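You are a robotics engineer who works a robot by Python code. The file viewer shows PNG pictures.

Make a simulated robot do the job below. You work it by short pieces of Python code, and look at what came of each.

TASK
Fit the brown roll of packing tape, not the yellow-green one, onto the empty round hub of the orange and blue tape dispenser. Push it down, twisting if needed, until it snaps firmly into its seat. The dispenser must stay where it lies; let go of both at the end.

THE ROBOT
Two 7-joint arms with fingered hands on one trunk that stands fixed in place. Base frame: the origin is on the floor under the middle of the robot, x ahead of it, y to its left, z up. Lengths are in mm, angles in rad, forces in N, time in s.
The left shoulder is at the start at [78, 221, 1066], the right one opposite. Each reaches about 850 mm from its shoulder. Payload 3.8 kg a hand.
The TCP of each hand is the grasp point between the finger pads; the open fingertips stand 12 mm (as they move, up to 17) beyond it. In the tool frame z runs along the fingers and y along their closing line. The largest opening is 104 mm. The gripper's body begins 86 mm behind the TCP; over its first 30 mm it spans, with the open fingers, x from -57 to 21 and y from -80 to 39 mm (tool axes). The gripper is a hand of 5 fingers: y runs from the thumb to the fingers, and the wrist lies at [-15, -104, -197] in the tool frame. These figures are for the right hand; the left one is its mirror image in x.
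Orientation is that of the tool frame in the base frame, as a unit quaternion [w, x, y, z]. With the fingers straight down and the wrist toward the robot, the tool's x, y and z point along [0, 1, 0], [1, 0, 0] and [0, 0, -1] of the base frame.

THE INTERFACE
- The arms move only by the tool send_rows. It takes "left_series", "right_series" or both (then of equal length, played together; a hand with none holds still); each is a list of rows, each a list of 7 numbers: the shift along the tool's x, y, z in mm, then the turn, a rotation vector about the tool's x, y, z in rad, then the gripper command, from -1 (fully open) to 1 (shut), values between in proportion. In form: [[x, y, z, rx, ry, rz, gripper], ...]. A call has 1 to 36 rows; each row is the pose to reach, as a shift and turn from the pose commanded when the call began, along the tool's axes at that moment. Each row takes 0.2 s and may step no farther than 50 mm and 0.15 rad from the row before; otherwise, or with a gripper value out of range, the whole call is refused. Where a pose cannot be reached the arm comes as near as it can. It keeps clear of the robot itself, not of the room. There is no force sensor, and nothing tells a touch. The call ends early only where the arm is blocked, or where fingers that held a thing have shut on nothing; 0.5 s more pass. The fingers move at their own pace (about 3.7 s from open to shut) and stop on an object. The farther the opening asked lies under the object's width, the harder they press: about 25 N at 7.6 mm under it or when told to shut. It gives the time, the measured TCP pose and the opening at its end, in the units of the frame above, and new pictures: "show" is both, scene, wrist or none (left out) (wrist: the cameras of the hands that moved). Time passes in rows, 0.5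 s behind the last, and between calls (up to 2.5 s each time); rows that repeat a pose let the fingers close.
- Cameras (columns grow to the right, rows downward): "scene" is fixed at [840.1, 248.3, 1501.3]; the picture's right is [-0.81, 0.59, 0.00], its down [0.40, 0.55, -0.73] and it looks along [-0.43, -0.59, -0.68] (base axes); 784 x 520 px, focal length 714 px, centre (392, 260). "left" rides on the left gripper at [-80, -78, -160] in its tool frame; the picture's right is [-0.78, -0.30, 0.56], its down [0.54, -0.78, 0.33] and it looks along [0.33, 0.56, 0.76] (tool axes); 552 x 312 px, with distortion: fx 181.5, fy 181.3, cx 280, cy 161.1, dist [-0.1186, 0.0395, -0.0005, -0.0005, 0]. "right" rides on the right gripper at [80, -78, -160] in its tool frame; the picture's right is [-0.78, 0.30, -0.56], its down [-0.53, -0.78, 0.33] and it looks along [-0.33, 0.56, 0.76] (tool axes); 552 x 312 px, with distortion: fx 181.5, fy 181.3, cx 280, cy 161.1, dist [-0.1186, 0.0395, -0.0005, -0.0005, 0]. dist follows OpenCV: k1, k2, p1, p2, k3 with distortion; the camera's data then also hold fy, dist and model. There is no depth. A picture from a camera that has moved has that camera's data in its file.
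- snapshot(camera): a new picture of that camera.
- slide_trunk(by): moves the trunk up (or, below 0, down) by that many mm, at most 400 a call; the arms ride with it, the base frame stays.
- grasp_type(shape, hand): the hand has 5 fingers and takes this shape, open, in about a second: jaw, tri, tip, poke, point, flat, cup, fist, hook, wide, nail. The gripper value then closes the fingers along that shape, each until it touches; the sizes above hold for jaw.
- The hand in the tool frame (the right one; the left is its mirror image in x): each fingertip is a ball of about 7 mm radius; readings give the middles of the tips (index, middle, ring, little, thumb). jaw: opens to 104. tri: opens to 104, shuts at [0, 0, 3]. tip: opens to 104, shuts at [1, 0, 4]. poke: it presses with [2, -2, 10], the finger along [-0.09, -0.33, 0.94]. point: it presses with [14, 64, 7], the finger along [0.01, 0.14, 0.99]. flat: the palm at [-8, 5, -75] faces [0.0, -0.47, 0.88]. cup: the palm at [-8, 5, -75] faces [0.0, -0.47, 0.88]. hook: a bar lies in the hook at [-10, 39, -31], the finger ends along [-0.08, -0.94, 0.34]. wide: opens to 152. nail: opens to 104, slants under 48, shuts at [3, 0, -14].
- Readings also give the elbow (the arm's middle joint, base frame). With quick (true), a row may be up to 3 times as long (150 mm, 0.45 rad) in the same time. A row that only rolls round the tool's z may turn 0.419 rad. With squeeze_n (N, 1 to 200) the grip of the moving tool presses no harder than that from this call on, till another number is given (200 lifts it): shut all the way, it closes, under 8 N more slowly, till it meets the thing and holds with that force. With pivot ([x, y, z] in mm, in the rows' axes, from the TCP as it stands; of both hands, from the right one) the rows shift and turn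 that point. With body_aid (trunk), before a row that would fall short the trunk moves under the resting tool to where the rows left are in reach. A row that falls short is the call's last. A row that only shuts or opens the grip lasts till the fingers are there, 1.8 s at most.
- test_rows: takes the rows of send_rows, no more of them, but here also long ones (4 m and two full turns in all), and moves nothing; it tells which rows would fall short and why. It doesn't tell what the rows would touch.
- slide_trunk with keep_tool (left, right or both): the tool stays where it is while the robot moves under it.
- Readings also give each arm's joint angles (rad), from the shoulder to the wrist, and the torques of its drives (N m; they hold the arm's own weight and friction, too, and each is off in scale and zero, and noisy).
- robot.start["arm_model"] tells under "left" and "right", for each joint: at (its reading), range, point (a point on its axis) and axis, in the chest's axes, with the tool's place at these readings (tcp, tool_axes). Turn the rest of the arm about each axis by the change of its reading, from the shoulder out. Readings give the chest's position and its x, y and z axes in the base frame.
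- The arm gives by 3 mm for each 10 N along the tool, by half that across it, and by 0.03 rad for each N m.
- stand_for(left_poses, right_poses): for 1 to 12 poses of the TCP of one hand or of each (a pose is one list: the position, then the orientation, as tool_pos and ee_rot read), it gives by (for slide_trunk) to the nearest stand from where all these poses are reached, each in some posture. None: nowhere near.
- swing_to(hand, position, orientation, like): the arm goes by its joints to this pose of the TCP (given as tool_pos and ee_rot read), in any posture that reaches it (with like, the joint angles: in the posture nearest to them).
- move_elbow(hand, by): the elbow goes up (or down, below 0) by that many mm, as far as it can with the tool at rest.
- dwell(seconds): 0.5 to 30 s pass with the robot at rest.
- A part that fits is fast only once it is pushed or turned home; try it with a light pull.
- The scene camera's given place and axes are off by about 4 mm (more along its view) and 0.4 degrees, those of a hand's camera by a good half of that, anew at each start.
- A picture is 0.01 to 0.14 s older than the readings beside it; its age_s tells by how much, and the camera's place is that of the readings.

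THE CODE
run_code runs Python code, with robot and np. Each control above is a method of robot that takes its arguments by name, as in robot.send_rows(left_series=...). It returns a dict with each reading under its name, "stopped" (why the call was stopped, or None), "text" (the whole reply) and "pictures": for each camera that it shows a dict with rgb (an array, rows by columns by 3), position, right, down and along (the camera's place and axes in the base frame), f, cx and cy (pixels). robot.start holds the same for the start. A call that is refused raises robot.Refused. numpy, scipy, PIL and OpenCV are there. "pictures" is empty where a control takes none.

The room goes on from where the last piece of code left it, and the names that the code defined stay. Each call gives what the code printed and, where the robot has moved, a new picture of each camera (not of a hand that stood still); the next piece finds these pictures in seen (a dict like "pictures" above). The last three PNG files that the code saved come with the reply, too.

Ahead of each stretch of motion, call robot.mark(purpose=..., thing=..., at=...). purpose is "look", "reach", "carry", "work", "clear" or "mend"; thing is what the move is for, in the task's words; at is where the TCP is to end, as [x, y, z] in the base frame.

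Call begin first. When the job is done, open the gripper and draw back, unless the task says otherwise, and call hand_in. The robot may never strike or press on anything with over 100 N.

Request:
begin()

```text
The code runs in /workdir/runs/start0.
t: 0.0
left_tool_pos: [549.5, 66.0, 1030.8]
left_ee_rot: [0.0, 0.707, 0.708, 0.0]
left_finger_gap: 103.6
left_shape: jaw
left_fingertips: [[-6.3, 57.6, 3.0], [11.4, 58.7, 4.0], [28.1, 60.2, -0.1], [42.7, 57.0, -19.6], [-0.4, -59.6, 2.0]]
left_joint angles: [1.522, 0.365, -0.747, 1.829, 0.747, -2.011, 0.894]
left_joint torques: [14.2, 1.17, 6.44, 0.91, -0.63, 0.62, 0.29]
left_elbow: [350.3, 308.0, 1004.7]
right_tool_pos: [390.4, -370.3, 1077.7]
right_ee_rot: [0.0, 0.707, 0.707, 0.0]
right_finger_gap: 103.7
right_shape: jaw
right_fingertips: [[5.8, 58.0, 3.5], [-10.7, 59.4, 4.4], [-28.6, 59.4, -0.1], [-43.4, 56.9, -18.4], [0.0, -58.9, 2.0]]
right_joint angles: [0.264, 1.391, 0.819, 2.196, -1.58, 1.81, -2.637]
right_joint torques: [5.32, 10.54, 5.47, -0.59, -0.27, -0.68, -0.14]
right_elbow: [98.2, -514.6, 1036.6]
trunk travel left (down, up): [-154.0, 303.0]
chest position: [39.1, 0.7, 1076.9]
chest axes: [[0.9714, -0.0002, -0.2375], [0.0002, 1.0, 0.0001], [0.2375, -0.0001, 0.9714]]
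at 0 s; pictures: scene, right, left
```

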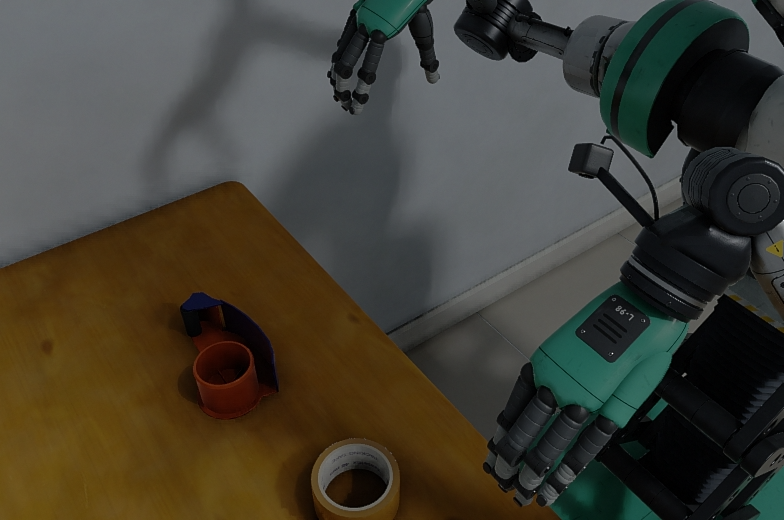

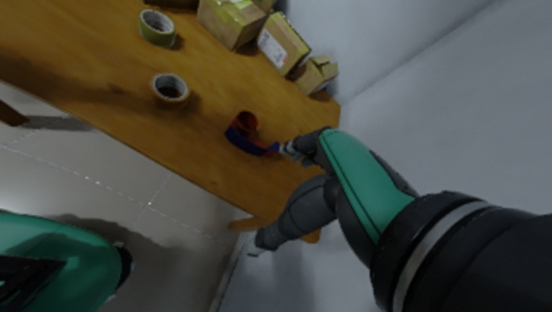

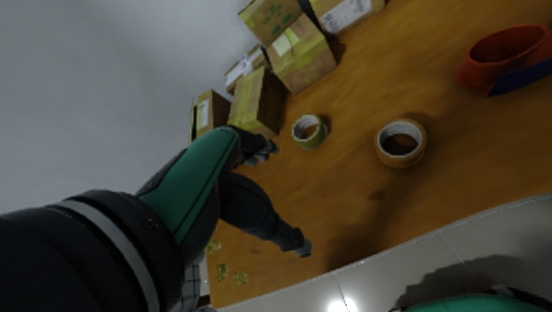

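```python
from PIL import Image
import cv2
S=robot.start
print(S.keys())
for k,p in S['pictures'].items():
    print(k,{a:(b if a!='rgb' else b.shape) for a,b in p.items()})
print(S['arm_model'])
def crop(p,box,s,name,gain=1.0):
    im=p['rgb'] if isinstance(p,dict) else p
    x0,y0,x1,y1=box
    c=im[y0:y1,x0:x1]
    c=cv2.resize(c,None,fx=s,fy=s,interpolation=cv2.INTER_CUBIC)
    c=np.clip(255*(c/255.0*gain)**0.8,0,255).astype(np.uint8)
    Image.fromarray(c).save(name)
P=S['pictures']
crop(P['scene'],(160,275,320,435),6,'a.png',1.8)
crop(P['scene'],(290,420,420,520),7,'b.png',1.6)
crop(P['left'],(352,0,552,200),5,'c.png',1.6)
```

```text
dict_keys(['stopped', 'text', 't', 'left_tool_pos', 'left_ee_rot', 'left_finger_gap', 'left_shape', 'left_fingertips', 'left_joint angles', 'left_joint torques', 'left_elbow', 'right_tool_pos', 'right_ee_rot', 'right_finger_gap', 'right_shape', 'right_fingertips', 'right_joint angles', 'right_joint torques', 'right_elbow', 'trunk travel left (down, up)', 'chest position', 'chest axes', 'pictures', 'arm_model'])
scene {'position': array([ 840.1,  248.3, 1501.3]), 'right': array([-0.8095,  0.5871,  0.    ]), 'down': array([ 0.3982,  0.549 , -0.7349]), 'along': array([-0.4315, -0.5949, -0.6782]), 'f': 714.3, 'cx': 392.0, 'cy': 260.0, 'age_s': 0.092, 'rgb': (520, 784, 3)}
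right {'position': array([ 312.9, -288.5, 1236.9]), 'right': array([ 0.2969, -0.7755,  0.5571]), 'down': array([-0.7766, -0.5355, -0.3315]), 'along': array([ 0.5555, -0.3342, -0.7614]), 'f': 181.5, 'cx': 280.0, 'cy': 161.1, 'fy': 181.3, 'dist': array([-0.1186,  0.0395, -0.0005, -0.0005,  0.    ]), 'model': 'radial', 'age_s': 0.034, 'rgb': (312, 552, 3)}
left {'position': array([ 472.8,  -15.3, 1190.6]), 'right': array([-0.2957, -0.7765, -0.5564]), 'down': array([-0.7775,  0.534 , -0.3322]), 'along': array([ 0.555 ,  0.3344, -0.7617]), 'f': 181.5, 'cx': 280.0, 'cy': 161.1, 'fy': 181.3, 'dist': array([-0.1186,  0.0395, -0.0005, -0.0005,  0.    ]), 'model': 'radial', 'age_s': 0.031, 'rgb': (312, 552, 3)}
{'left': {'at': [1.5221, 0.36565, -0.74735, 1.82963, 0.74718, -2.00992, 0.89308], 'range': [[-1.15192, 2.96706], [-0.40143, 2.56563], [-2.56563, 2.56563], [0.03491, 2.51327], [-2.86234, 2.86234], [-2.00713, 2.00713], [-3.00197, 3.00197]], 'point': [[39.6, 152.2, 0.2], [39.7, 221.2, 0.2], [121.4, 252.5, -3.8], [320.3, 306.8, 8.3], [352.2, 238.2, 86.8], [358.9, 81.0, 244.9], [401.5, 81.0, 210.0]], 'axis': [[0.0, -1.0, 0.0001], [0.0483, 0.0001, 0.9988], [-0.9328, -0.3575, 0.0452], [0.2291, -0.6851, -0.6915], [-0.0301, 0.7051, -0.7085], [-0.4932, -0.627, -0.603], [-0.7741, 0.0001, 0.633]], 'slides': [False, False, False, False, False, False, False], 'tcp': [507.2, 66.0, 78.0], 'tool_axes': [[0.0, 1.0, -0.0001], [0.9714, 0.0, 0.2373], [0.2373, -0.0001, -0.9714]]}, 'right': {'at': [0.26389, 1.39103, 0.81856, 2.1958, -1.5797, 1.80938, -2.63702], 'range': [[-1.15192, 2.96706], [-0.40143, 2.56563], [-2.56563, 2.56563], [0.03491, 2.51327], [-2.86234, 2.86234], [-2.00713, 2.00713], [-3.00197, 3.00197]], 'point': [[39.6, -152.0, 0.2], [39.6, -221.0, 0.2], [43.7, -307.2, -14.9], [67.2,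 -512.2, -24.4], [113.8, -488.7, 71.4], [193.1, -383.9, 251.6], [235.6, -383.9, 216.8]], 'axis': [[0.0, -1.0, 0.0001], [-0.9653, 0.0, -0.2612], [0.0467, -0.9839, -0.1725], [-0.8804, -0.1221, 0.4582], [0.3553, 0.4699, 0.8081], [-0.3062, 0.8753, -0.3743], [0.7741, 0.0001, -0.633]], 'slides': [False, False, False, False, False, False, False], 'tcp': [341.3, -368.9, 84.8], 'tool_axes': [[-0.0002, 1.0, -0.0001], [0.9714, 0.0003, 0.2373], [0.2373, -0.0001, -0.9714]]}}
at 0 s; pictures: a.png, b.png, c.png
```

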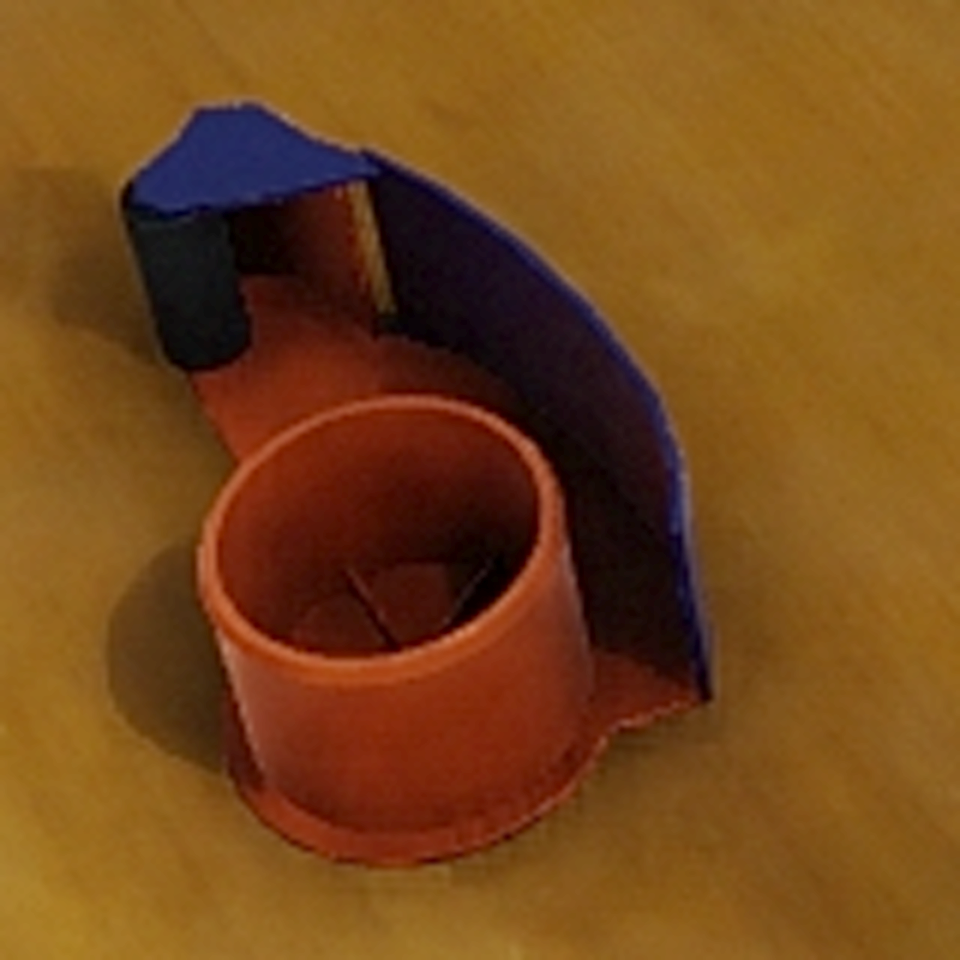

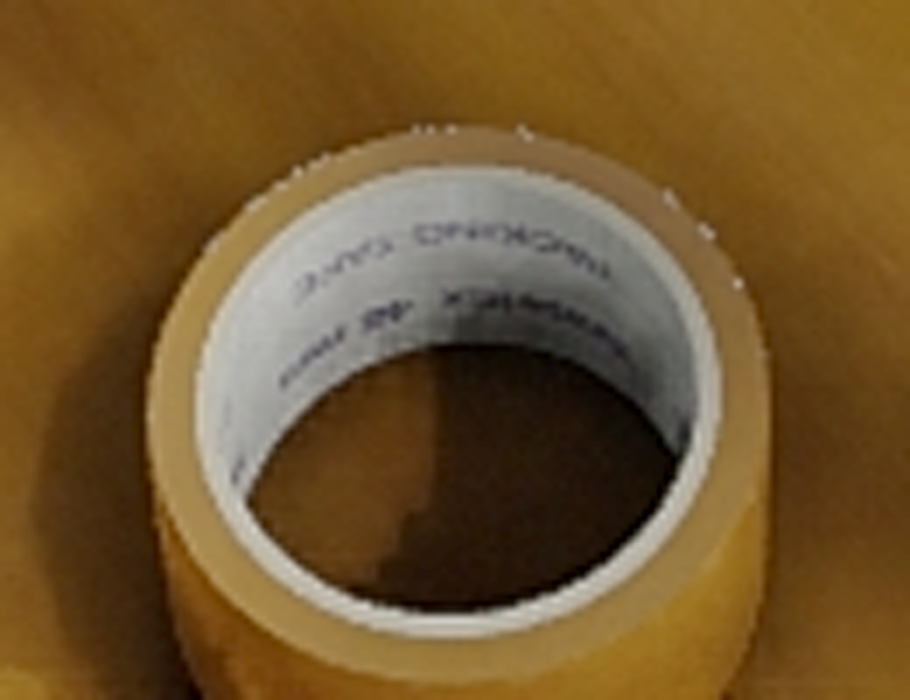

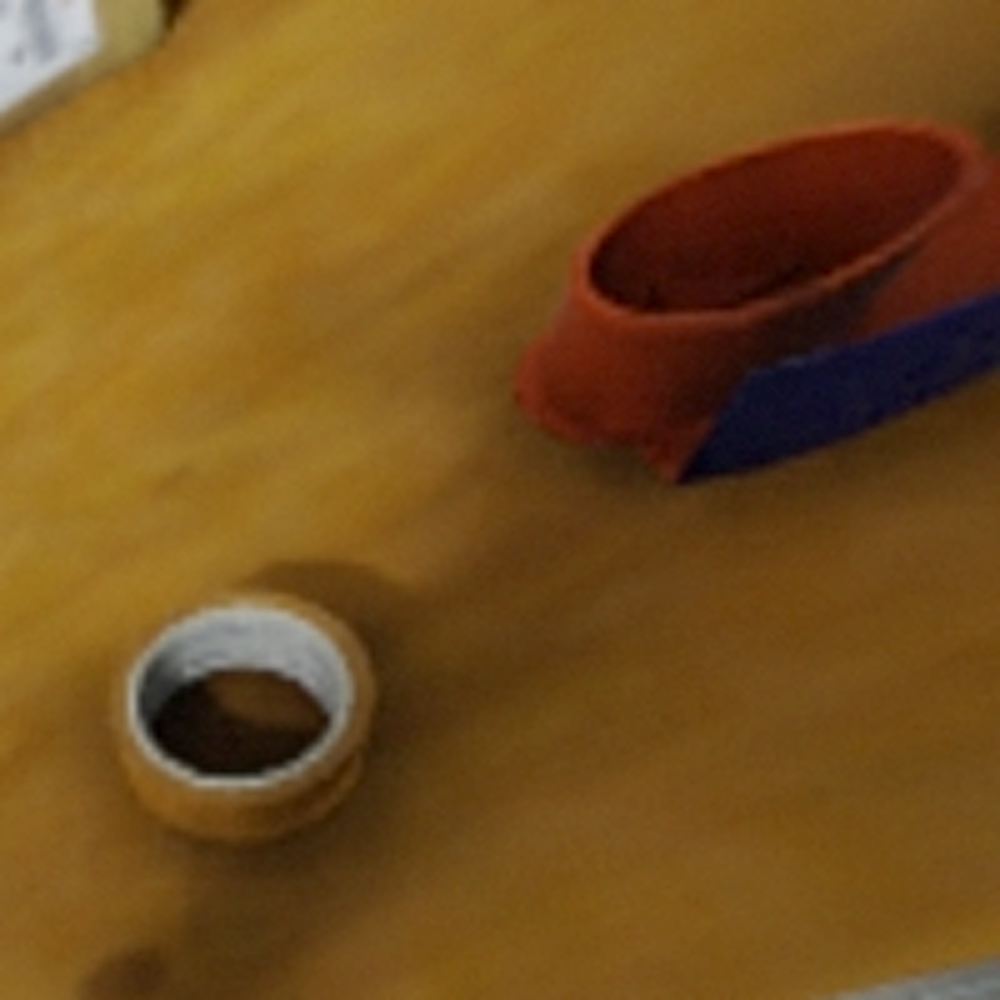

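```python
from scipy.optimize import least_squares
from scipy.spatial.transform import Rotation as Rot
from scipy.ndimage import map_coordinates
def camR(p): return np.array([p['right'],p['down'],p['along']],float)
def proj(p,X):
    X=np.atleast_2d(X).astype(float); c=(X-p['position'])@camR(p).T
    x=c[:,0]/c[:,2]; y=c[:,1]/c[:,2]
    if 'dist' in p:
        k1,k2,p1,p2,k3=p['dist']; r2=x*x+y*y; g=1+k1*r2+k2*r2*r2+k3*r2**3
        x,y=x*g+2*p1*x*y+p2*(r2+2*x*x), y*g+p1*(r2+2*y*y)+2*p2*x*y
    return np.c_[p['f']*x+p['cx'],p.get('fy',p['f'])*y+p['cy']]
def ray(p,uv):
    uv=np.atleast_2d(uv).astype(float)
    xd=(uv[:,0]-p['cx'])/p['f']; yd=(uv[:,1]-p['cy'])/p.get('fy',p['f'])
    x,y=xd.copy(),yd.copy()
    if 'dist' in p:
        k1,k2,p1,p2,k3=p['dist']
        for i in range(100):
            r2=x*x+y*y; g=1+k1*r2+k2*r2*r2+k3*r2**3
            x=0.5*x+0.5*(xd-2*p1*x*y-p2*(r2+2*x*x))/g; y=0.5*y+0.5*(yd-p1*(r2+2*y*y)-2*p2*x*y)/g
    d=np.c_[x,y,np.ones_like(x)]@camR(p)
    return d/np.linalg.norm(d,axis=1)[:,None]
def onz(p,uv,z):
    d=ray(p,uv); t=(z-p['position'][2])/d[:,2]; return p['position']+d*t[:,None]
def tri(obs):
    A=np.zeros((3,3));b=np.zeros(3)
    for p,uv in obs:
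        d=ray(p,uv)[0]; M=np.eye(3)-np.outer(d,d); A+=M;b+=M@p['position']
    X=np.linalg.solve(A,b)
    return X,[np.round(proj(p,X)[0]-uv,1) for p,uv in obs]
np.set_printoptions(precision=3,suppress=True,linewidth=150)
print('roll',tri([(P['scene'],(290+459/7-.5,420+402/7-.5)),(P['left'],(352+241/5-.5,695/5-.5)),(P['right'],(170,86))]))
print('hub',tri([(P['scene'],(160+380/6-.5,275+530/6-.5)),(P['left'],(352+770/5-.5,220/5-.5)),(P['right'],(246,120))]))
print('corner',tri([(P['scene'],(160+706/6-.5,275+700/6-.5)),(P['left'],(352+680/5-.5,483/5-.5))]))
crop(P['right'],(130,60,310,180),6,'a.png',1.8)
```

```text
roll (array([ 630.976, -110.209,  799.716]), [array([-0.8, -1.1]), array([-0.6,  1.2]), array([ 0.5, -0.1])])
hub (array([ 678.141, -326.219,  814.659]), [array([ 1.3, -1.3]), array([-3.8,  3.3]), array([ 1.3, -0.2])])
corner (array([ 631.525, -290.372,  758.363]), [array([-0.3, -0.5]), array([-0.5,  0.5])])
at 0 s; pictures: a.png
```

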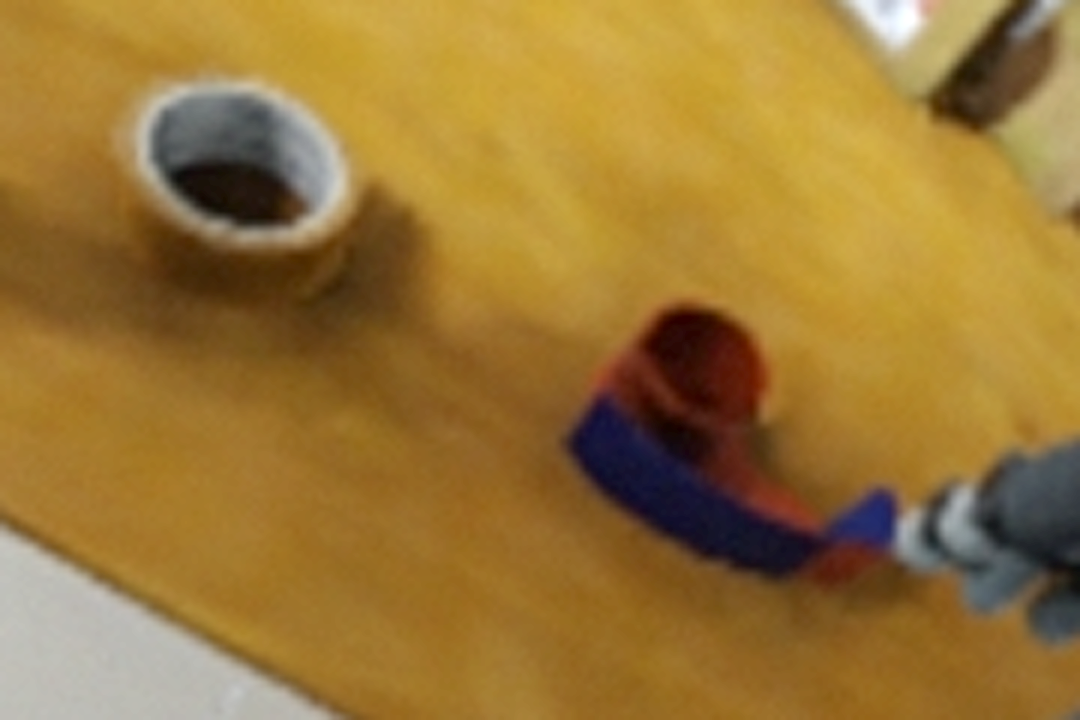

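```python
def topview(p,z,cx,cy,half,s,name=None,gain=1.6,grid=20):
    # image up = +x, image left = +y
    n=int(2*half*s); u=(np.arange(n)+.5)/s-half
    Y,X=np.meshgrid(cy-u,cx-u)
    uv=proj(p,np.c_[X.ravel(),Y.ravel(),np.full(X.size,z)]).astype(np.float32)
    im=cv2.remap(p['rgb'],uv[:,0].reshape(n,n),uv[:,1].reshape(n,n),cv2.INTER_CUBIC)
    im=np.clip(255*(im/255.0*gain)**0.8,0,255).astype(np.uint8).copy()
    if grid:
        ov=im.copy()
        for gx in np.arange(np.ceil((cx-half)/grid)*grid,cx+half,grid):
            r=int((cx+half-gx)*s); cv2.line(ov,(0,r),(n,r),(255,255,255),1); cv2.putText(im,str(int(gx)),(2,r-2),0,0.45,(0,255,255),1);cv2.putText(ov,str(int(gx)),(2,r-2),0,0.45,(0,255,255),1)
        for gy in np.arange(np.ceil((cy-half)/grid)*grid,cy+half,grid):
            c=int((cy+half-gy)*s); cv2.line(ov,(c,0),(c,n),(255,255,255),1); cv2.putText(im,str(int(gy)),(c+2,12),0,0.45,(0,255,255),1);cv2.putText(ov,str(int(gy)),(c+2,12),0,0.45,(0,255,255),1)
        im=cv2.addWeighted(im,0.75,ov,0.25,0)
    if name: Image.fromarray(im).save(name)
    return im
topview(P['scene'],812,660,-370,120,4,'a.png')
topview(P['left'],812,660,-370,120,4,'b.png')
a=topview(P['scene'],799,631,-110,70,5);b=topview(P['left'],799,631,-110,70,5)
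Image.fromarray(np.hstack([a,b])).save('c.png')
```

```text
at 0 s; pictures: a.png, b.png, c.png
```

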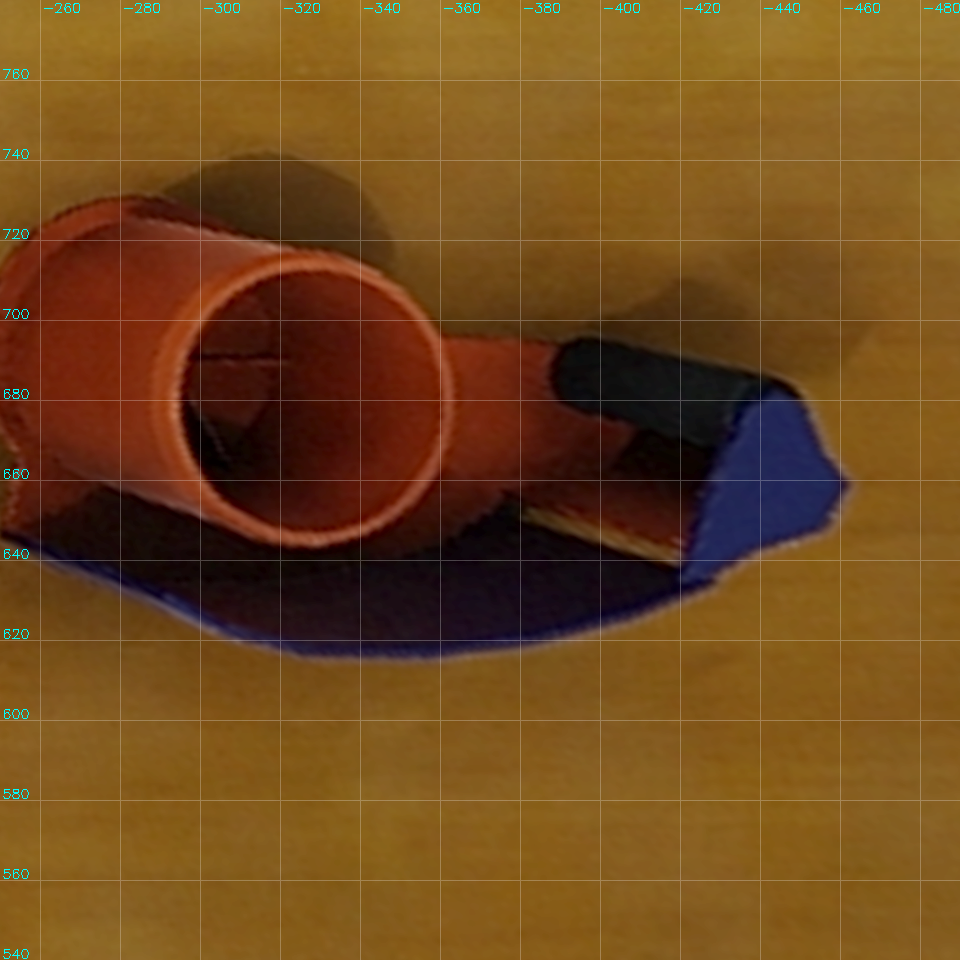

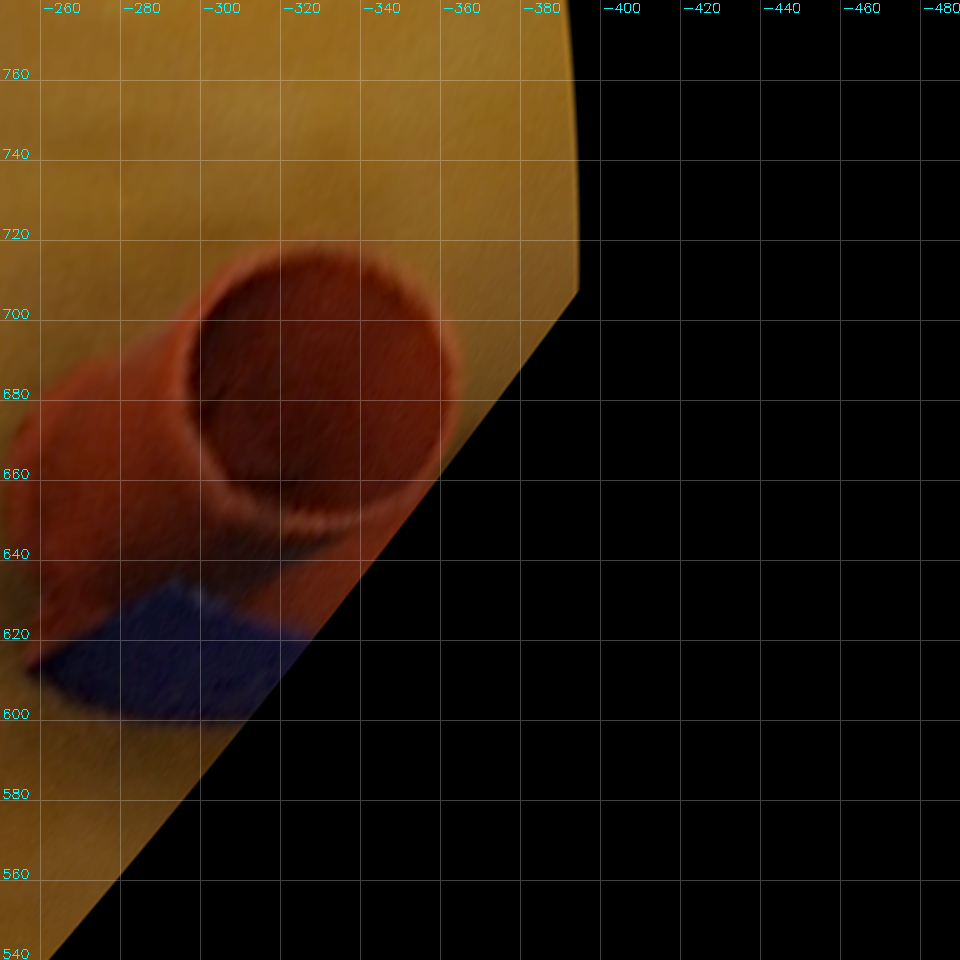

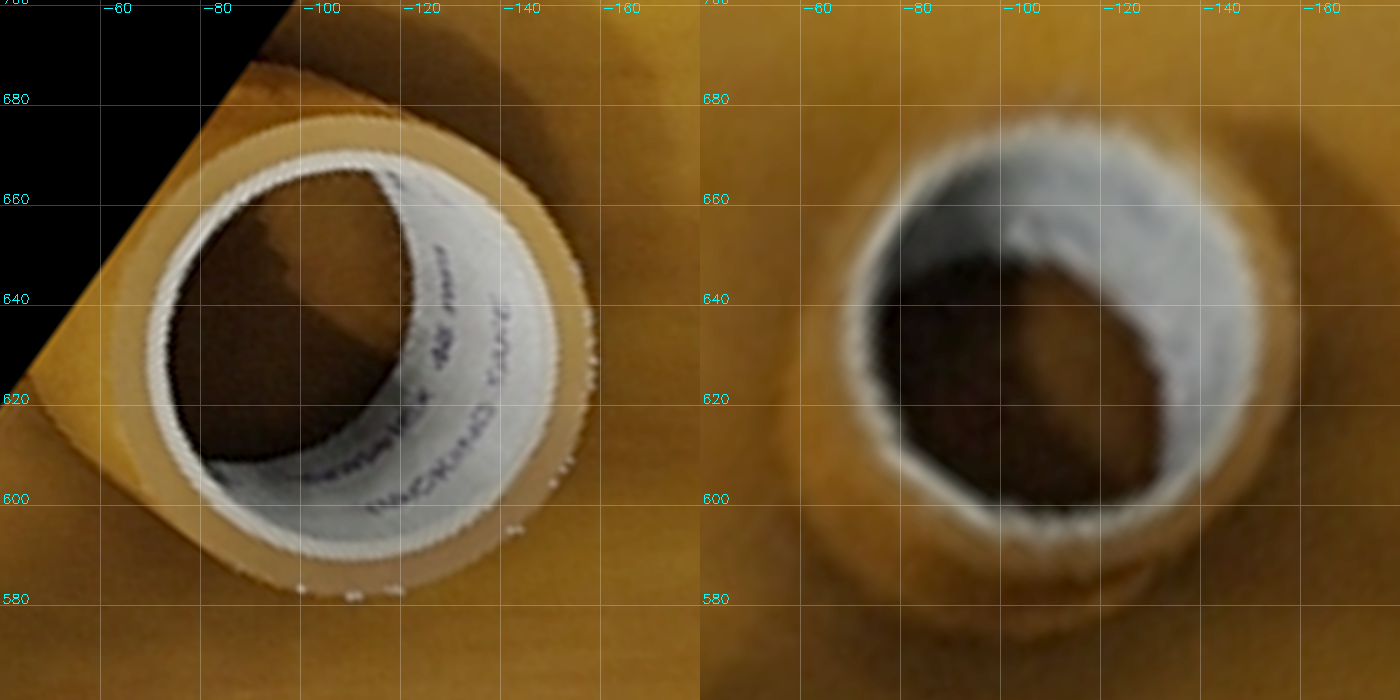

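```python
def q2R(q): return Rot.from_quat([q[1],q[2],q[3],q[0]]).as_matrix()
def R2q(R):
    q=Rot.from_matrix(R).as_quat(); return [q[3],q[0],q[1],q[2]]
R0=np.array([[0,1,0],[1,0,0],[0,0,-1.]]).T
def Ryaw(deg): return Rot.from_euler('z',deg,degrees=True).as_matrix()@R0
cmd={'p':np.array(S['right_tool_pos'],float),'R':q2R(S['right_ee_rot'])}
def row(p,R,g):
    return [*map(float,cmd['R'].T@(np.array(p)-cmd['p'])),*map(float,Rot.from_matrix(cmd['R'].T@R).as_rotvec()),float(g)]
for yaw in (40,50,60,75,-50,-70):
    R=Ryaw(yaw)
    pts=[(632,-109,870),(632,-109,785),(632,-109,880),(680,-327,880),(680,-327,775)]
    t=robot.test_rows(right_series=[row(p,R,-1) for p in pts])
    print(yaw,t['text'])
    print('  ',robot.stand_for(right_poses=[[*p,*R2q(R)] for p in pts])['text'])
crop(P['scene'],(300,0,470,130),6,'a.png',2)
```

```text
40 right hand would fall short: row 4, 5 (row 4: joint 1, 7 at its end (1 is at the shoulder); short by 223.0 mm and 0.0 rad; another posture of the arm reaches the last pose; with body_aid the robot looks for a place from which the rows are in reach)
right fingertips at the last pose, as now bent (base frame): [[721.0, -284.0, 771.0], [733.0, -296.0, 770.0], [744.0, -309.0, 774.0], [752.0, -322.0, 793.0], [635.0, -364.0, 772.0]]
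   by: -100.0
50 right hand would fall short: row 1, 2, 3, 4, 5 (row 1: joint 1, 7 at its end (1 is at the shoulder); short by 78.0 mm and 0.192 rad; another posture of the arm reaches the last pose; with body_aid the robot looks for a place from which the rows are in reach)
right fingertips at the last pose, as now bent (base frame): [[713.0, -277.0, 771.0], [727.0, -288.0, 770.0], [740.0, -298.0, 774.0], [750.0, -310.0, 793.0], [642.0, -371.0, 772.0]]
   by: -100.0
60 right hand would fall short: row 1, 2, 3, 4, 5 (row 1: joint 1, 7 at its end (1 is at the shoulder); short by 148.0 mm and 0.384 rad; another posture of the arm reaches the last pose; with body_aid the robot looks for a place from which the rows are in reach)
right fingertips at the last pose, as now bent (base frame): [[704.0, -272.0, 771.0], [719.0, -280.0, 770.0], [734.0, -289.0, 774.0], [746.0, -298.0, 793.0], [651.0, -377.0, 772.0]]
   by: -100.0
75 right hand would fall short: row 1, 2, 3, 4, 5 (row 1: joint 7 at its end (1 is at the shoulder); short by 221.0 mm and 0.716 rad; the last pose is in reach with the trunk moved by -150.0 mm; with body_aid the robot looks for a place from which the rows are in reach)
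right fingertips at the last pose, as now bent (base frame): [[690.0, -268.0, 771.0], [706.0, -271.0, 770.0], [723.0, -276.0, 774.0], [737.0, -282.0, 793.0], [665.0, -383.0, 772.0]]
   by: None
-50 right hand would fall short: row 1, 2, 3, 4 (row 1: joint 1, 2 at its end (1 is at the shoulder); short by 53.0 mm and 0.122 rad; another posture of the arm reaches the last pose; with body_aid the robot looks for a place from which the rows are in reach)
right fingertips at the last pose, as now bent (base frame): [[722.0, -366.0, 771.0], [710.0, -378.0, 770.0], [697.0, -389.0, 774.0], [684.0, -397.0, 793.0], [642.0, -280.0, 772.0]]
   by: -100.0
-70 right hand would fall short: row 1, 2, 3, 4, 5 (row 1: joint 1, 2 at its end (1 is at the shoulder); short by 80.0 mm and 0.244 rad; another posture of the arm reaches the last pose; with body_aid the robot looks for a place from which the rows are in reach)
right fingertips at the last pose, as now bent (base frame): [[706.0, -378.0, 771.0], [690.0, -385.0, 770.0], [674.0, -391.0, 774.0], [659.0, -394.0, 793.0], [660.0, -270.0, 772.0]]
   by: -100.0
at 0 s; pictures: scene, a.png
```

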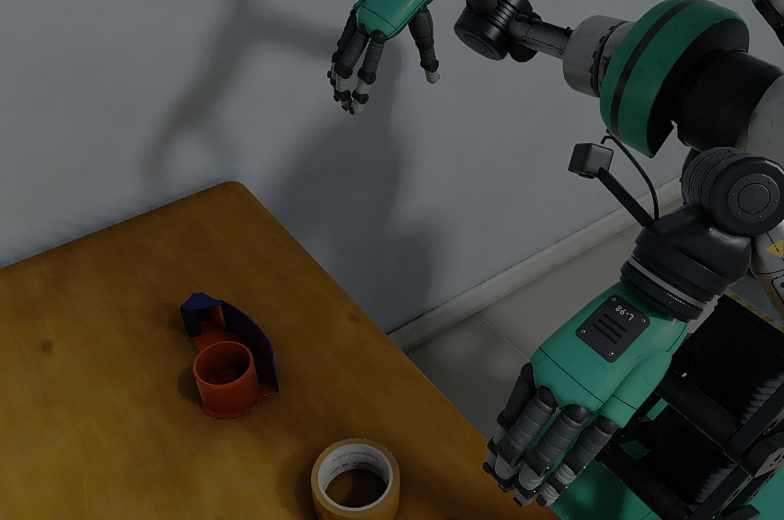

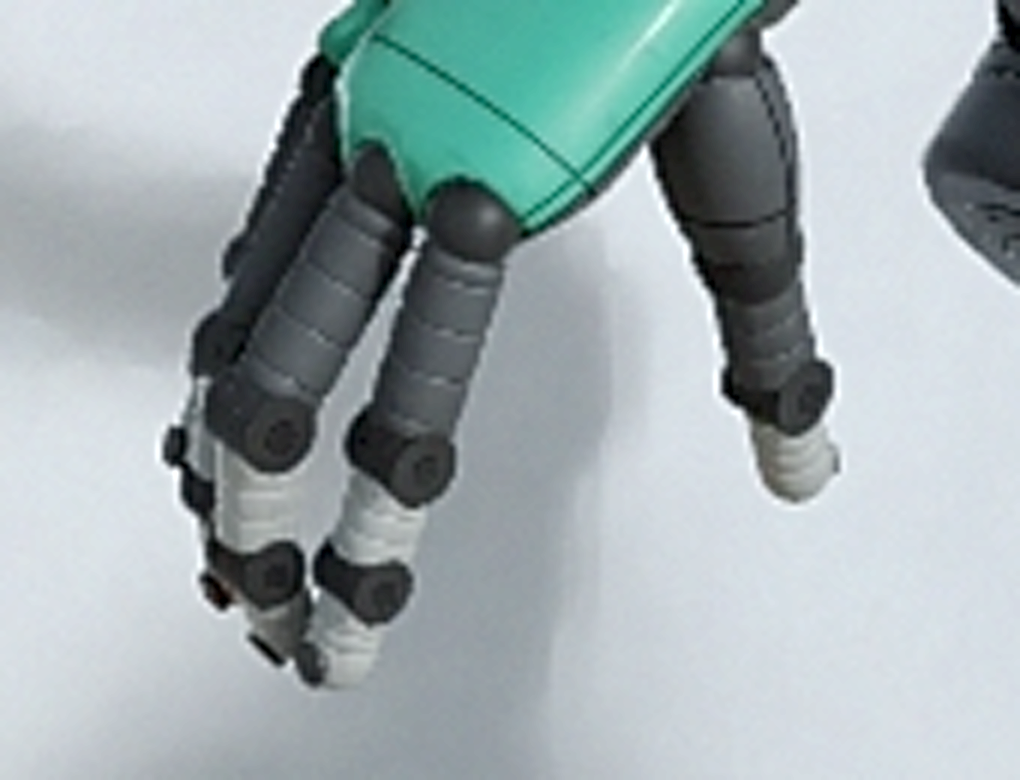

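```python
AM=S['arm_model']
def fk(q,hand='right',allp=False):
    m=AM[hand]; R=np.eye(3); t=np.zeros(3); pts=[]
    for i in range(7):
        a=np.array(m['axis'][i]);a=a/np.linalg.norm(a); p=np.array(m['point'][i])
        pts.append(R@p+t)
        Ri=Rot.from_rotvec(a*(q[i]-m['at'][i])).as_matrix(); ti=p-Ri@p
        t=R@ti+t; R=R@Ri
    out=(R@np.array(m['tcp'])+t, R@np.array(m['tool_axes']).T)
    return out+(np.array(pts),) if allp else out
def chest(r): return np.array(r['chest position']),np.array(r['chest axes']).T
C0=chest(S)
def fkb(q,C,hand='right'):
    p,R,pts=fk(q,hand,True); return C[0]+C[1]@p, C[1]@R, C[0]+pts@C[1].T
print(fkb(S['right_joint angles'],C0))
def ik(p,R,C,q0,hand='right',w=0.01):
    rg=np.array(AM[hand]['range'])
    q0=np.clip(q0,rg[:,0]+1e-3,rg[:,1]-1e-3)
    def f(q):
        a,B,_=fkb(q,C,hand); return np.r_[(a-p)/100,Rot.from_matrix(B@R.T).as_rotvec(),w*(q-q0)]
    s=least_squares(f,q0,bounds=(rg[:,0],rg[:,1]),max_nfev=60)
    return s.x,np.linalg.norm(s.fun[:6])
rng=np.random.default_rng(0); rg=np.array(AM['right']['range'])
for yaw in (45,):
  for p in [(632,-109,870),(632,-109,785),(680,-327,880),(680,-327,775)]:
    print(yaw,p)
    for k in range(12):
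        q,e=ik(np.array(p),Ryaw(yaw),C0,rng.uniform(rg[:,0],rg[:,1]))
        if e<0.01: print('   ',q,fkb(q,C0)[2][3])
```

```text
(array([ 390.595, -368.376, 1078.282]), array([[ 0.   ,  1.   , -0.   ],
       [ 1.   , -0.   , -0.001],
       [-0.   , -0.   , -1.   ]]), array([[  77.585, -151.308, 1067.674],
       [  77.571, -220.308, 1067.667],
       [  77.952, -306.507, 1052.014],
       [  98.475, -511.512, 1037.189],
       [ 166.451, -488.017, 1119.219],
       [ 286.207, -383.227, 1275.498],
       [ 319.234, -383.265, 1231.605]]))
45 (632, -109, 870)
    [ 2.461  0.448 -2.566  1.512 -0.53   0.443  2.673] [ 307.577 -332.406 1211.546]
    [ 1.003 -0.154  0.072  1.514 -2.862  1.785  2.499] [ 298.69  -177.723  879.36 ]
    [-0.895  2.499  0.946  1.514 -1.099  0.619  3.002] [ 309.832 -376.096 1156.826]
    [ 1.003 -0.153  0.071  1.514 -2.862  1.784  2.499] [ 298.704 -177.802  879.358]
    [ 1.082  0.317 -0.405  1.514  0.831 -1.556 -0.277] [ 305.392 -300.46   900.805]
    [ 1.364  0.638 -0.934  1.515  1.232 -1.242 -0.087] [ 309.499 -375.277  976.212]
    [ 1.243  0.547 -0.736  1.513 -2.037  1.355  3.002] [ 308.493 -355.244  946.681]
45 (632, -109, 785)
    [-1.048  2.536  0.901  1.475 -1.166  0.464  3.002] [ 325.939 -367.439 1120.867]
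    [ 0.855  0.026 -0.103  1.475  0.476 -1.553 -0.572] [ 270.275 -224.882  846.281]
    [ 2.274  0.432 -2.566  1.474 -0.567  0.302  2.635] [ 331.881 -328.017 1167.141]
    [ 1.379  0.696 -1.202  1.475  1.292 -0.974 -0.09 ] [ 301.755 -386.368  976.366]
    [-1.152  2.481  1.063  1.475  1.814 -0.55  -0.08 ] [ 322.528 -379.277 1097.485]
45 (680, -327, 880)
    [ 1.909  0.87  -1.721  1.006 -1.04   1.046  2.361] [ 287.619 -424.716 1083.971]
    [2.258 0.014 2.455 1.006 1.35  1.181 1.468] [ 350.438 -243.124 1173.471]
    [-0.896  2.402  0.717  1.004 -0.442  0.886  2.146] [ 294.462 -402.737 1144.102]
    [ 1.314  0.149  0.422  1.005 -2.85   1.776  2.079] [ 342.768 -275.789  954.695]
    [-1.152  2.283  1.268  1.007  2.211 -1.006 -0.81 ] [ 288.002 -422.867 1096.872]
    [-1.083  2.302  1.133  1.006 -0.825  0.973  2.297] [ 288.872 -419.961 1108.345]
    [ 1.6    0.841 -1.139  1.006 -1.428  1.219  2.428] [ 290.143 -420.1   1035.022]
    [ 1.701  0.865 -1.334  1.007  1.841 -1.157 -0.727] [ 288.413 -423.904 1051.434]
    [ 1.259  0.426 -0.048  1.005  0.823 -1.642 -0.846] [ 320.07  -339.815  953.285]
45 (680, -327, 775)
    [ 1.685  0.832 -1.67   0.94   2.118 -0.901 -0.9  ] [ 293.891 -416.426 1037.46 ]
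    [ 1.369 -0.088  1.025  0.939  2.862  1.597  1.706] [ 349.254 -219.883  956.501]
    [ 1.652 -0.162  1.605  0.939  2.312  1.46   1.485] [ 366.782 -202.504 1020.658]
    [ 1.691  0.832 -1.681  0.94   2.127 -0.897 -0.902] [ 294.061 -416.377 1038.373]
    [-1.018  2.566  0.38   0.94   0.123  0.733  1.776] [ 324.67  -370.216 1118.993]
    [ 1.173  0.121  0.492  0.939 -2.862  1.597  1.961] [ 324.808 -269.37   917.212]
    [-1.117  2.436  0.723  0.94  -0.32   0.747  1.981] [ 311.818 -394.934 1095.926]
at 0 s; pictures: none, as the robot has not moved
```

```python
R=Ryaw(55)
for p in [(632,-109,870),(632,-109,785),(680,-327,880),(680,-327,860),(680,-327,820),(680,-327,790),(680,-327,775)]:
    print(p,robot.stand_for(right_poses=[[*p,*R2q(R)]])['text'], ik(np.array(p),R,C0,np.array([1.36,0.64,-0.93,1.5,1.23,-1.24,-0.09])))
q0=np.array(S['right_joint angles'])
for e in (0.04,0.3,0.5,0.7,0.9,1.2):
    q=q0.copy();q[3]=e; pts=fk(q,allp=True)[2]; print(e,np.linalg.norm(pts[5]-pts[1]))
q1,_=ik(np.array([632,-109,880]),R,C0,np.array([1.36,0.64,-0.93,1.5,1.23,-1.24,-0.09]))
for s in np.linspace(0,1,11):
    a,B,pts=fkb(q0+(q1-q0)*s,C0); print(round(s,1),a,B[:,2],'elb',pts[3],'wr',pts[5],'cam',a+B@[80,-78,-160])
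print('table corner',onz(P['scene'],[(238,181),(0,268),(550,510)],752),'wall',onz(P['scene'],[(410,347),(600,240)],0))
```

```text
(632, -109, 870) by: -100.0 (array([ 1.37 ,  0.609, -0.909,  1.433,  1.344, -1.274, -0.324]), np.float64(5.1763653143330835e-05))
(632, -109, 785) by: -100.0 (array([ 1.242,  0.605, -0.955,  1.392,  1.302, -1.123, -0.394]), np.float64(6.286440138294561e-05))
(680, -327, 880) by: -100.0 (array([ 1.486,  0.684, -0.755,  0.845,  1.494, -1.446, -0.948]), np.float64(0.00029961624117328317))
(680, -327, 860) by: -100.0 (array([ 1.449,  0.684, -0.755,  0.845,  1.497, -1.415, -0.966]), np.float64(0.0002991615096016827))
(680, -327, 820) by: -100.0 (array([ 1.386,  0.673, -0.754,  0.824,  1.501, -1.354, -1.013]), np.float64(0.00031363349825818787))
(680, -327, 790) by: -100.0 (array([ 1.346,  0.655, -0.752,  0.788,  1.502, -1.311, -1.056]), np.float64(0.00034085367655285943))
(680, -327, 775) by: -100.0 (array([ 1.329,  0.642, -0.751,  0.764,  1.502, -1.29 , -1.082]), np.float64(0.00036196101448186937))
0.04 621.1489238142914
0.3 621.9868020946554
0.5 615.5066981475252
0.7 602.8980663681489
0.9 584.2882695777189
1.2 545.5493534073397
0.0 [ 390.595 -368.376 1078.282] [-0.    -0.001 -1.   ] elb [  98.475 -511.512 1037.189] wr [ 286.207 -383.227 1275.498] cam [ 312.628 -288.266 1238.244]
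0.1 [ 417.34  -284.318 1101.663] [ 0.002  0.555 -0.832] elb [ 108.73  -507.224 1014.052] wr [ 313.674 -411.602 1253.521] cam [ 334.112 -310.75  1276.182]
0.2 [ 431.661 -231.931 1172.233] [-0.085  0.937 -0.339] elb [ 123.67  -500.424  992.988] wr [ 344.612 -430.491 1227.047] cam [ 366.833 -361.206 1303.252]
0.3 [ 454.27  -236.004 1257.926] [-0.146  0.94   0.307] elb [ 142.75  -491.102  974.984] wr [ 378.812 -437.94  1198.449] cam [ 417.74  -424.009 1295.353]
0.4 [ 503.84  -287.374 1315.046] [-0.051  0.569  0.821] elb [ 165.225 -479.316  960.894] wr [ 415.305 -432.912 1170.164] cam [ 482.162 -467.738 1243.758]
0.5 [ 583.219 -347.754 1312.651] [0.237 0.041 0.971] elb [ 190.189 -465.188  951.391] wr [ 452.465 -415.385 1144.309] cam [ 543.074 -465.914 1162.615]
0.6 [ 673.397 -373.901 1247.2  ] [ 0.614 -0.355  0.705] elb [ 216.621 -448.907  946.931] wr [ 488.272 -386.359 1122.373] cam [ 580.647 -414.748 1080.43 ]
0.7 [ 741.455 -343.93  1140.402] [ 0.875 -0.456  0.162] elb [ 243.447 -430.714  947.731] wr [ 520.677 -347.758 1105.047] cam [ 585.658 -333.658 1023.336]
0.8 [ 758.674 -268.07  1025.498] [ 0.851 -0.307 -0.427] elb [ 269.596 -410.897  953.77 ] wr [ 547.997 -302.239 1092.237] cam [ 565.738 -249.699 1002.667]
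0.9 [ 716.829 -178.66   932.564] [ 0.514 -0.096 -0.852] elb [ 294.062 -389.776  964.795] wr [ 569.248 -252.932 1083.259] cam [ 539.14  -180.21  1013.231]
1.0 [ 631.999 -108.999  880.   ] [ 0. -0. -1.] elb [ 315.954 -367.69   980.359] wr [ 584.35  -203.128 1077.164] cam [ 521.725 -126.99  1039.995]
table corner [[ 462.243 -733.568  752.   ]
 [ 858.88  -746.078  752.   ]
 [ 462.658   29.704  752.   ]] wall [[  51.229 -755.368    0.   ]
 [-708.566 -754.612    0.   ]]
at 0 s; pictures: scene
```

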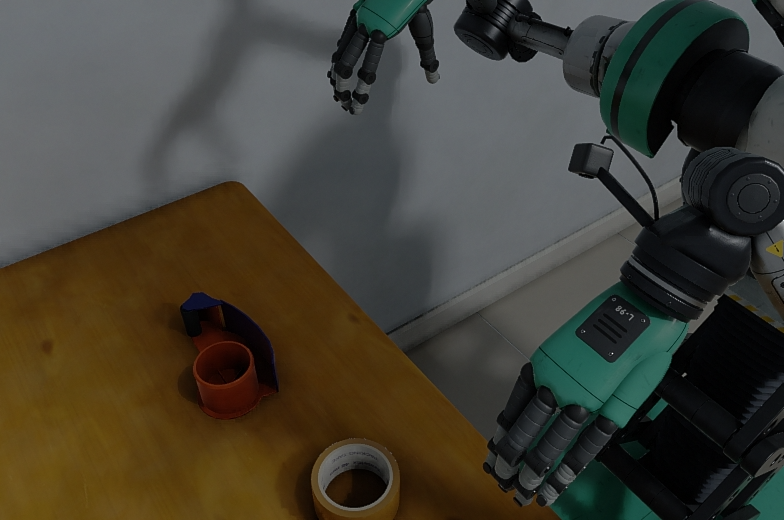

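```python
def ik_e(p,R,C,q0,ez):
    q0=np.clip(q0,rg[:,0]+1e-3,rg[:,1]-1e-3)
    def f(q):
        a,B,pts=fkb(q,C); return np.r_[(a-p)/100,Rot.from_matrix(B@R.T).as_rotvec(),0.001*(q-q0),(pts[3,2]-ez)/3000]
    s=least_squares(f,q0,bounds=(rg[:,0],rg[:,1]),max_nfev=60)
    return s.x,round(np.linalg.norm(s.fun[:6]),3),fkb(s.x,C)[2][3]
for p,yaw in [((632,-109,785),0),((632,-109,785),-25),((680,-327,870),-65),((680,-327,780),-65)]:
    print(p,yaw)
    for ez in (950,1000,1050,1100):
        print('   ',*ik_e(np.array(p),Ryaw(yaw),C0,np.array([1.4,.7,-1.1,1.4,-2,1.3,-2.2]),ez))
for y1,y2 in [(0,-65),(-25,-65),(15,-65),(-40,-65),(0,-90)]:
    pts=[((632,-109,870),y1),((632,-109,785),y1),((632,-109,870),y1),((680,-327,880),y2),((680,-327,775),y2)]
    print(y1,y2,robot.test_rows(right_series=[row(p,Ryaw(y),-1) for p,y in pts])['text'])
```

```text
(632, -109, 785) 0
    [ 1.283  0.604 -1.132  1.635 -2.506  1.307 -2.202] 0.0 [ 304.704 -364.32   950.019]
    [ 1.519  0.661 -1.438  1.635 -2.363  1.191 -2.059] 0.0 [ 316.782 -376.405  999.979]
    [ 1.76   0.656 -1.746  1.635 -2.237  1.063 -1.933] 0.0 [ 326.087 -375.535 1049.942]
    [ 1.988  0.594 -2.045  1.635 -2.117  0.919 -1.813] 0.0 [ 332.666 -361.93  1099.909]
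(632, -109, 785) -25
    [ 1.32   0.481 -1.175  1.562 -2.641  1.578 -1.789] 0.0 [ 322.517 -331.35   950.019]
    [ 1.542  0.531 -1.465  1.562 -2.446  1.476 -1.641] 0.0 [ 335.555 -342.915  999.981]
    [ 1.764  0.524 -1.752  1.562 -2.271  1.354 -1.517] 0.0 [ 344.456 -341.255 1049.947]
    [ 1.976  0.461 -2.033  1.562 -2.101  1.209 -1.41 ] 0.0 [ 349.292 -326.6   1099.914]
(680, -327, 870) -65
    [ 1.355  0.505 -0.745  1.204 -2.862  1.837 -1.802] 0.0 [ 325.452 -343.987  970.566]
    [ 1.481  0.594 -1.     1.203 -2.635  1.79  -1.683] 0.0 [ 324.882 -363.255 1000.039]
    [ 1.721  0.667 -1.422  1.203 -2.317  1.675 -1.535] 0.0 [ 324.424 -378.17  1049.972]
    [ 1.972  0.655 -1.846  1.203 -2.031  1.528 -1.434] 0.0 [ 324.555 -375.642 1099.914]
(680, -327, 780) -65
    [ 1.277  0.536 -0.894  1.153 -2.792  1.666 -1.663] 0.0 [ 313.381 -349.667  950.065]
    [ 1.512  0.632 -1.337  1.153 -2.456  1.569 -1.493] 0.0 [ 320.997 -369.752  999.99 ]
    [ 1.764  0.635 -1.778  1.153 -2.16   1.435 -1.37 ] 0.0 [ 329.274 -370.311 1049.926]
    [ 2.001  0.544 -2.222  1.153 -1.852  1.258 -1.286] 0.0 [ 338.204 -351.471 1099.86 ]
0 -65 right hand would fall short: row 5 (row 5: joint 1, 2 at its end (1 is at the shoulder); short by 18.0 mm and 0.0 rad; another posture of the arm reaches the last pose; with body_aid the robot looks for a place from which the rows are in reach)
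right fingertips at the last pose, as now bent (base frame): [[710.0, -376.0, 771.0], [695.0, -384.0, 770.0], [680.0, -391.0, 774.0], [665.0, -395.0, 793.0], [655.0, -272.0, 772.0]]
-25 -65 right hand would fall short: row 1, 2, 3, 5 (row 1: joint 1, 2 at its end (1 is at the shoulder); short by 13.0 mm and 0.017 rad; another posture of the arm reaches the last pose; with body_aid the robot looks for a place from which the rows are in reach)
right fingertips at the last pose, as now bent (base frame): [[710.0, -376.0, 771.0], [695.0, -384.0, 770.0], [680.0, -391.0, 774.0], [665.0, -395.0, 793.0], [655.0, -272.0, 772.0]]
15 -65 every row is in reach
right fingertips at the last pose, as now bent (base frame): [[710.0, -376.0, 771.0], [695.0, -384.0, 770.0], [680.0, -391.0, 774.0], [665.0, -395.0, 793.0], [655.0, -272.0, 772.0]]
-40 -65 right hand would fall short: row 1, 2, 3, 4, 5 (row 1: joint 1, 2 at its end (1 is at the shoulder); short by 38.0 mm and 0.07 rad; another posture of the arm reaches the last pose; with body_aid the robot looks for a place from which the rows are in reach)
right fingertips at the last pose, as now bent (base frame): [[710.0, -376.0, 771.0], [695.0, -384.0, 770.0], [680.0, -391.0, 774.0], [665.0, -395.0, 793.0], [655.0, -272.0, 772.0]]
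0 -90 right hand would fall short: row 4, 5 (row 4: joint 1, 2 at its end (1 is at the shoulder); short by 53.0 mm and 0.384 rad; another posture of the arm reaches the last pose; with body_aid the robot looks for a place from which the rows are in reach)
right fingertips at the last pose, as now bent (base frame): [[686.0, -384.0, 771.0], [669.0, -385.0, 770.0], [652.0, -385.0, 774.0], [637.0, -383.0, 793.0], [680.0, -267.0, 772.0]]
at 0 s; pictures: scene
```

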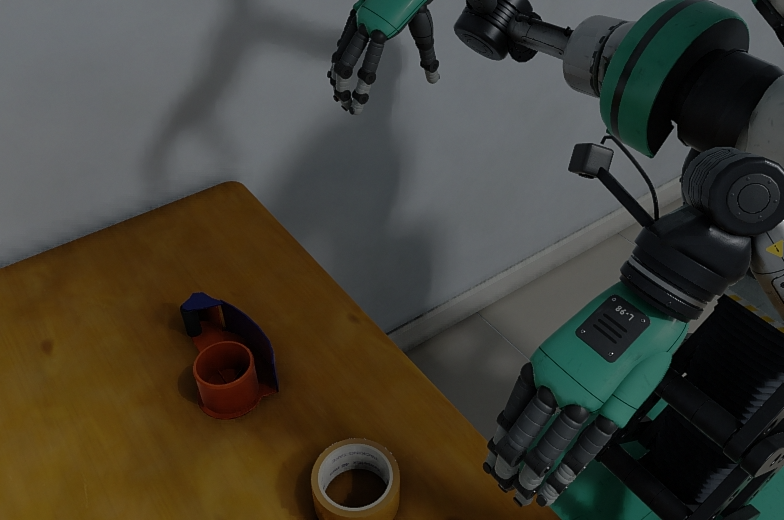

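```python
for ez in (1000,1050):
    q1,e,el=ik_e(np.array([632,-109,880]),Ryaw(5),C0,np.array([1.4,.7,-1.1,1.4,-2,1.3,-2.2]),ez)
    print(q1,e,el)
    for s in np.linspace(0,1,11):
        a,B,pts=fkb(q0+(q1-q0)*s,C0); print(round(s,1),a.round(),B[:,2],'elb',pts[3].round(),'wr',pts[5].round(),'cam',(a+B@[80,-78,-160]).round())
```

```text
[ 1.486  0.642 -1.13   1.673 -2.291  1.392 -2.307] 0.0 [ 318.386 -373.933 1000.009]
0.0 [ 391. -368. 1078.] [-0.    -0.001 -1.   ] elb [  98. -512. 1037.] wr [ 286. -383. 1275.] cam [ 313. -288. 1238.]
0.1 [ 418. -372. 1055.] [-0.007  0.103 -0.995] elb [ 110. -507. 1015.] wr [ 314. -402. 1251.] cam [ 345. -305. 1223.]
0.2 [ 447. -368. 1029.] [-0.016  0.19  -0.982] elb [ 125. -501.  995.] wr [ 345. -411. 1224.] cam [ 379. -313. 1204.]
0.3 [ 477. -353. 1004.] [-0.031  0.256 -0.966] elb [ 146. -492.  978.] wr [ 378. -408. 1196.] cam [ 413. -309. 1183.]
0.4 [ 507. -329.  979.] [-0.049  0.299 -0.953] elb [ 169. -480.  966.] wr [ 411. -392. 1171.] cam [ 447. -293. 1161.]
0.5 [ 535. -297.  956.] [-0.068  0.315 -0.947] elb [ 195. -466.  958.] wr [ 444. -365. 1148.] cam [ 478. -265. 1139.]
0.6 [ 561. -259.  936.] [-0.084  0.304 -0.949] elb [ 221. -451.  956.] wr [ 473. -327. 1129.] cam [ 504. -227. 1120.]
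0.7 [ 583. -218.  918.] [-0.091  0.266 -0.96 ] elb [ 248. -433.  959.] wr [ 497. -282. 1114.] cam [ 525. -181. 1101.]
0.8 [ 602. -177.  903.] [-0.083  0.201 -0.976] elb [ 274. -414.  968.] wr [ 514. -232. 1101.] cam [ 538. -131. 1082.]
0.9 [ 617. -140.  890.] [-0.054  0.111 -0.992] elb [ 298. -394.  982.] wr [ 524. -181. 1089.] cam [ 545.  -81. 1062.]
1.0 [ 632. -109.  880.] [ 0. -0. -1.] elb [ 318. -374. 1000.] wr [ 529. -133. 1077.] cam [ 547.  -36. 1040.]
[ 1.72   0.697 -1.431  1.673 -2.141  1.255 -2.201] 0.0 [ 319.572 -385.512 1049.97 ]
0.0 [ 391. -368. 1078.] [-0.    -0.001 -1.   ] elb [  98. -512. 1037.] wr [ 286. -383. 1275.] cam [ 313. -288. 1238.]
0.1 [ 420. -366. 1055.] [-0.008  0.117 -0.993] elb [ 111. -507. 1017.] wr [ 316. -399. 1251.] cam [ 346. -302. 1224.]
0.2 [ 451. -354. 1031.] [-0.019  0.215 -0.976] elb [ 129. -501.  999.] wr [ 349. -404. 1224.] cam [ 381. -305. 1207.]
0.3 [ 482. -332. 1007.] [-0.036  0.289 -0.957] elb [ 151. -492.  985.] wr [ 384. -396. 1198.] cam [ 416. -297. 1188.]
0.4 [ 512. -301.  985.] [-0.056  0.335 -0.94 ] elb [ 176. -481.  977.] wr [ 418. -376. 1174.] cam [ 450. -275. 1168.]
0.5 [ 540. -264.  965.] [-0.078  0.352 -0.933] elb [ 204. -468.  974.] wr [ 450. -343. 1153.] cam [ 480. -242. 1149.]
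0.6 [ 563. -222.  946.] [-0.095  0.339 -0.936] elb [ 231. -454.  978.] wr [ 478. -303. 1136.] cam [ 504. -201. 1130.]
0.7 [ 583. -182.  928.] [-0.101  0.295 -0.95 ] elb [ 258. -438.  988.] wr [ 499. -257. 1121.] cam [ 522. -154. 1111.]
0.8 [ 599. -147.  910.] [-0.09   0.222 -0.971] elb [ 282. -421. 1003.] wr [ 513. -210. 1107.] cam [ 534. -108. 1090.]
0.9 [ 615. -121.  894.] [-0.057  0.123 -0.991] elb [ 303. -403. 1024.] wr [ 523. -167. 1092.] cam [ 541.  -67. 1066.]
1.0 [ 632. -109.  880.] [ 0. -0. -1.] elb [ 320. -386. 1050.] wr [ 529. -133. 1077.] cam [ 547.  -36. 1040.]
at 0 s; pictures: none, as the robot has not moved
```

```python
def rep(r):
    print('stopped',r['stopped'],'t',r['t'])
    for k in ('right_tool_pos','right_ee_rot','right_finger_gap','right_fingertips','right_joint angles','right_joint torques','right_elbow','chest position'): print(k,np.array(r[k]).tolist())
    print('tool z',q2R(r['right_ee_rot'])[:,2])
pg=np.array([632,-109,860.])
q1,e,el=ik_e(pg,Ryaw(5),C0,np.array([1.4,.7,-1.1,1.4,-2,1.3,-2.2]),1010)
robot.mark(purpose='reach',thing='brown roll of packing tape',at=[632,-109,785])
r=robot.grasp_type(shape='wide',hand='right'); print(r['right_fingertips'],r['right_finger_gap'])
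r=robot.swing_to(hand='right',position=pg.tolist(),orientation=[float(v) for v in R2q(Ryaw(5))],like=q1.tolist())
cmd['p']=pg.copy();cmd['R']=Ryaw(5)
rep(r); r1=r
```

```text
[[6.0, 81.8, -13.3], [-11.1, 81.1, -11.2], [-27.9, 80.4, -14.1], [-45.2, 74.9, -34.6], [-0.6, -83.2, -14.1]] 147.2
stopped None t 4.6
right_tool_pos [632.6, -109.2, 858.8]
right_ee_rot [-0.001, 0.676, 0.736, 0.0]
right_finger_gap 151.8
right_fingertips [[5.8, 81.9, -14.0], [-11.2, 83.6, -13.7], [-28.9, 84.4, -17.3], [-44.9, 75.9, -36.0], [0.2, -83.2, -14.6]]
right_joint angles [1.548, 0.672, -1.26, 1.672, -2.253, 1.311, -2.25]
right_joint torques [14.68, 1.25, 8.58, 2.63, -0.58, -0.56, -0.12]
right_elbow [319.4, -376.8, 1010.8]
chest position [39.5, 0.3, 1075.2]
tool z [-0.001  0.001 -1.   ]
at 5 s; pictures: scene, right
```

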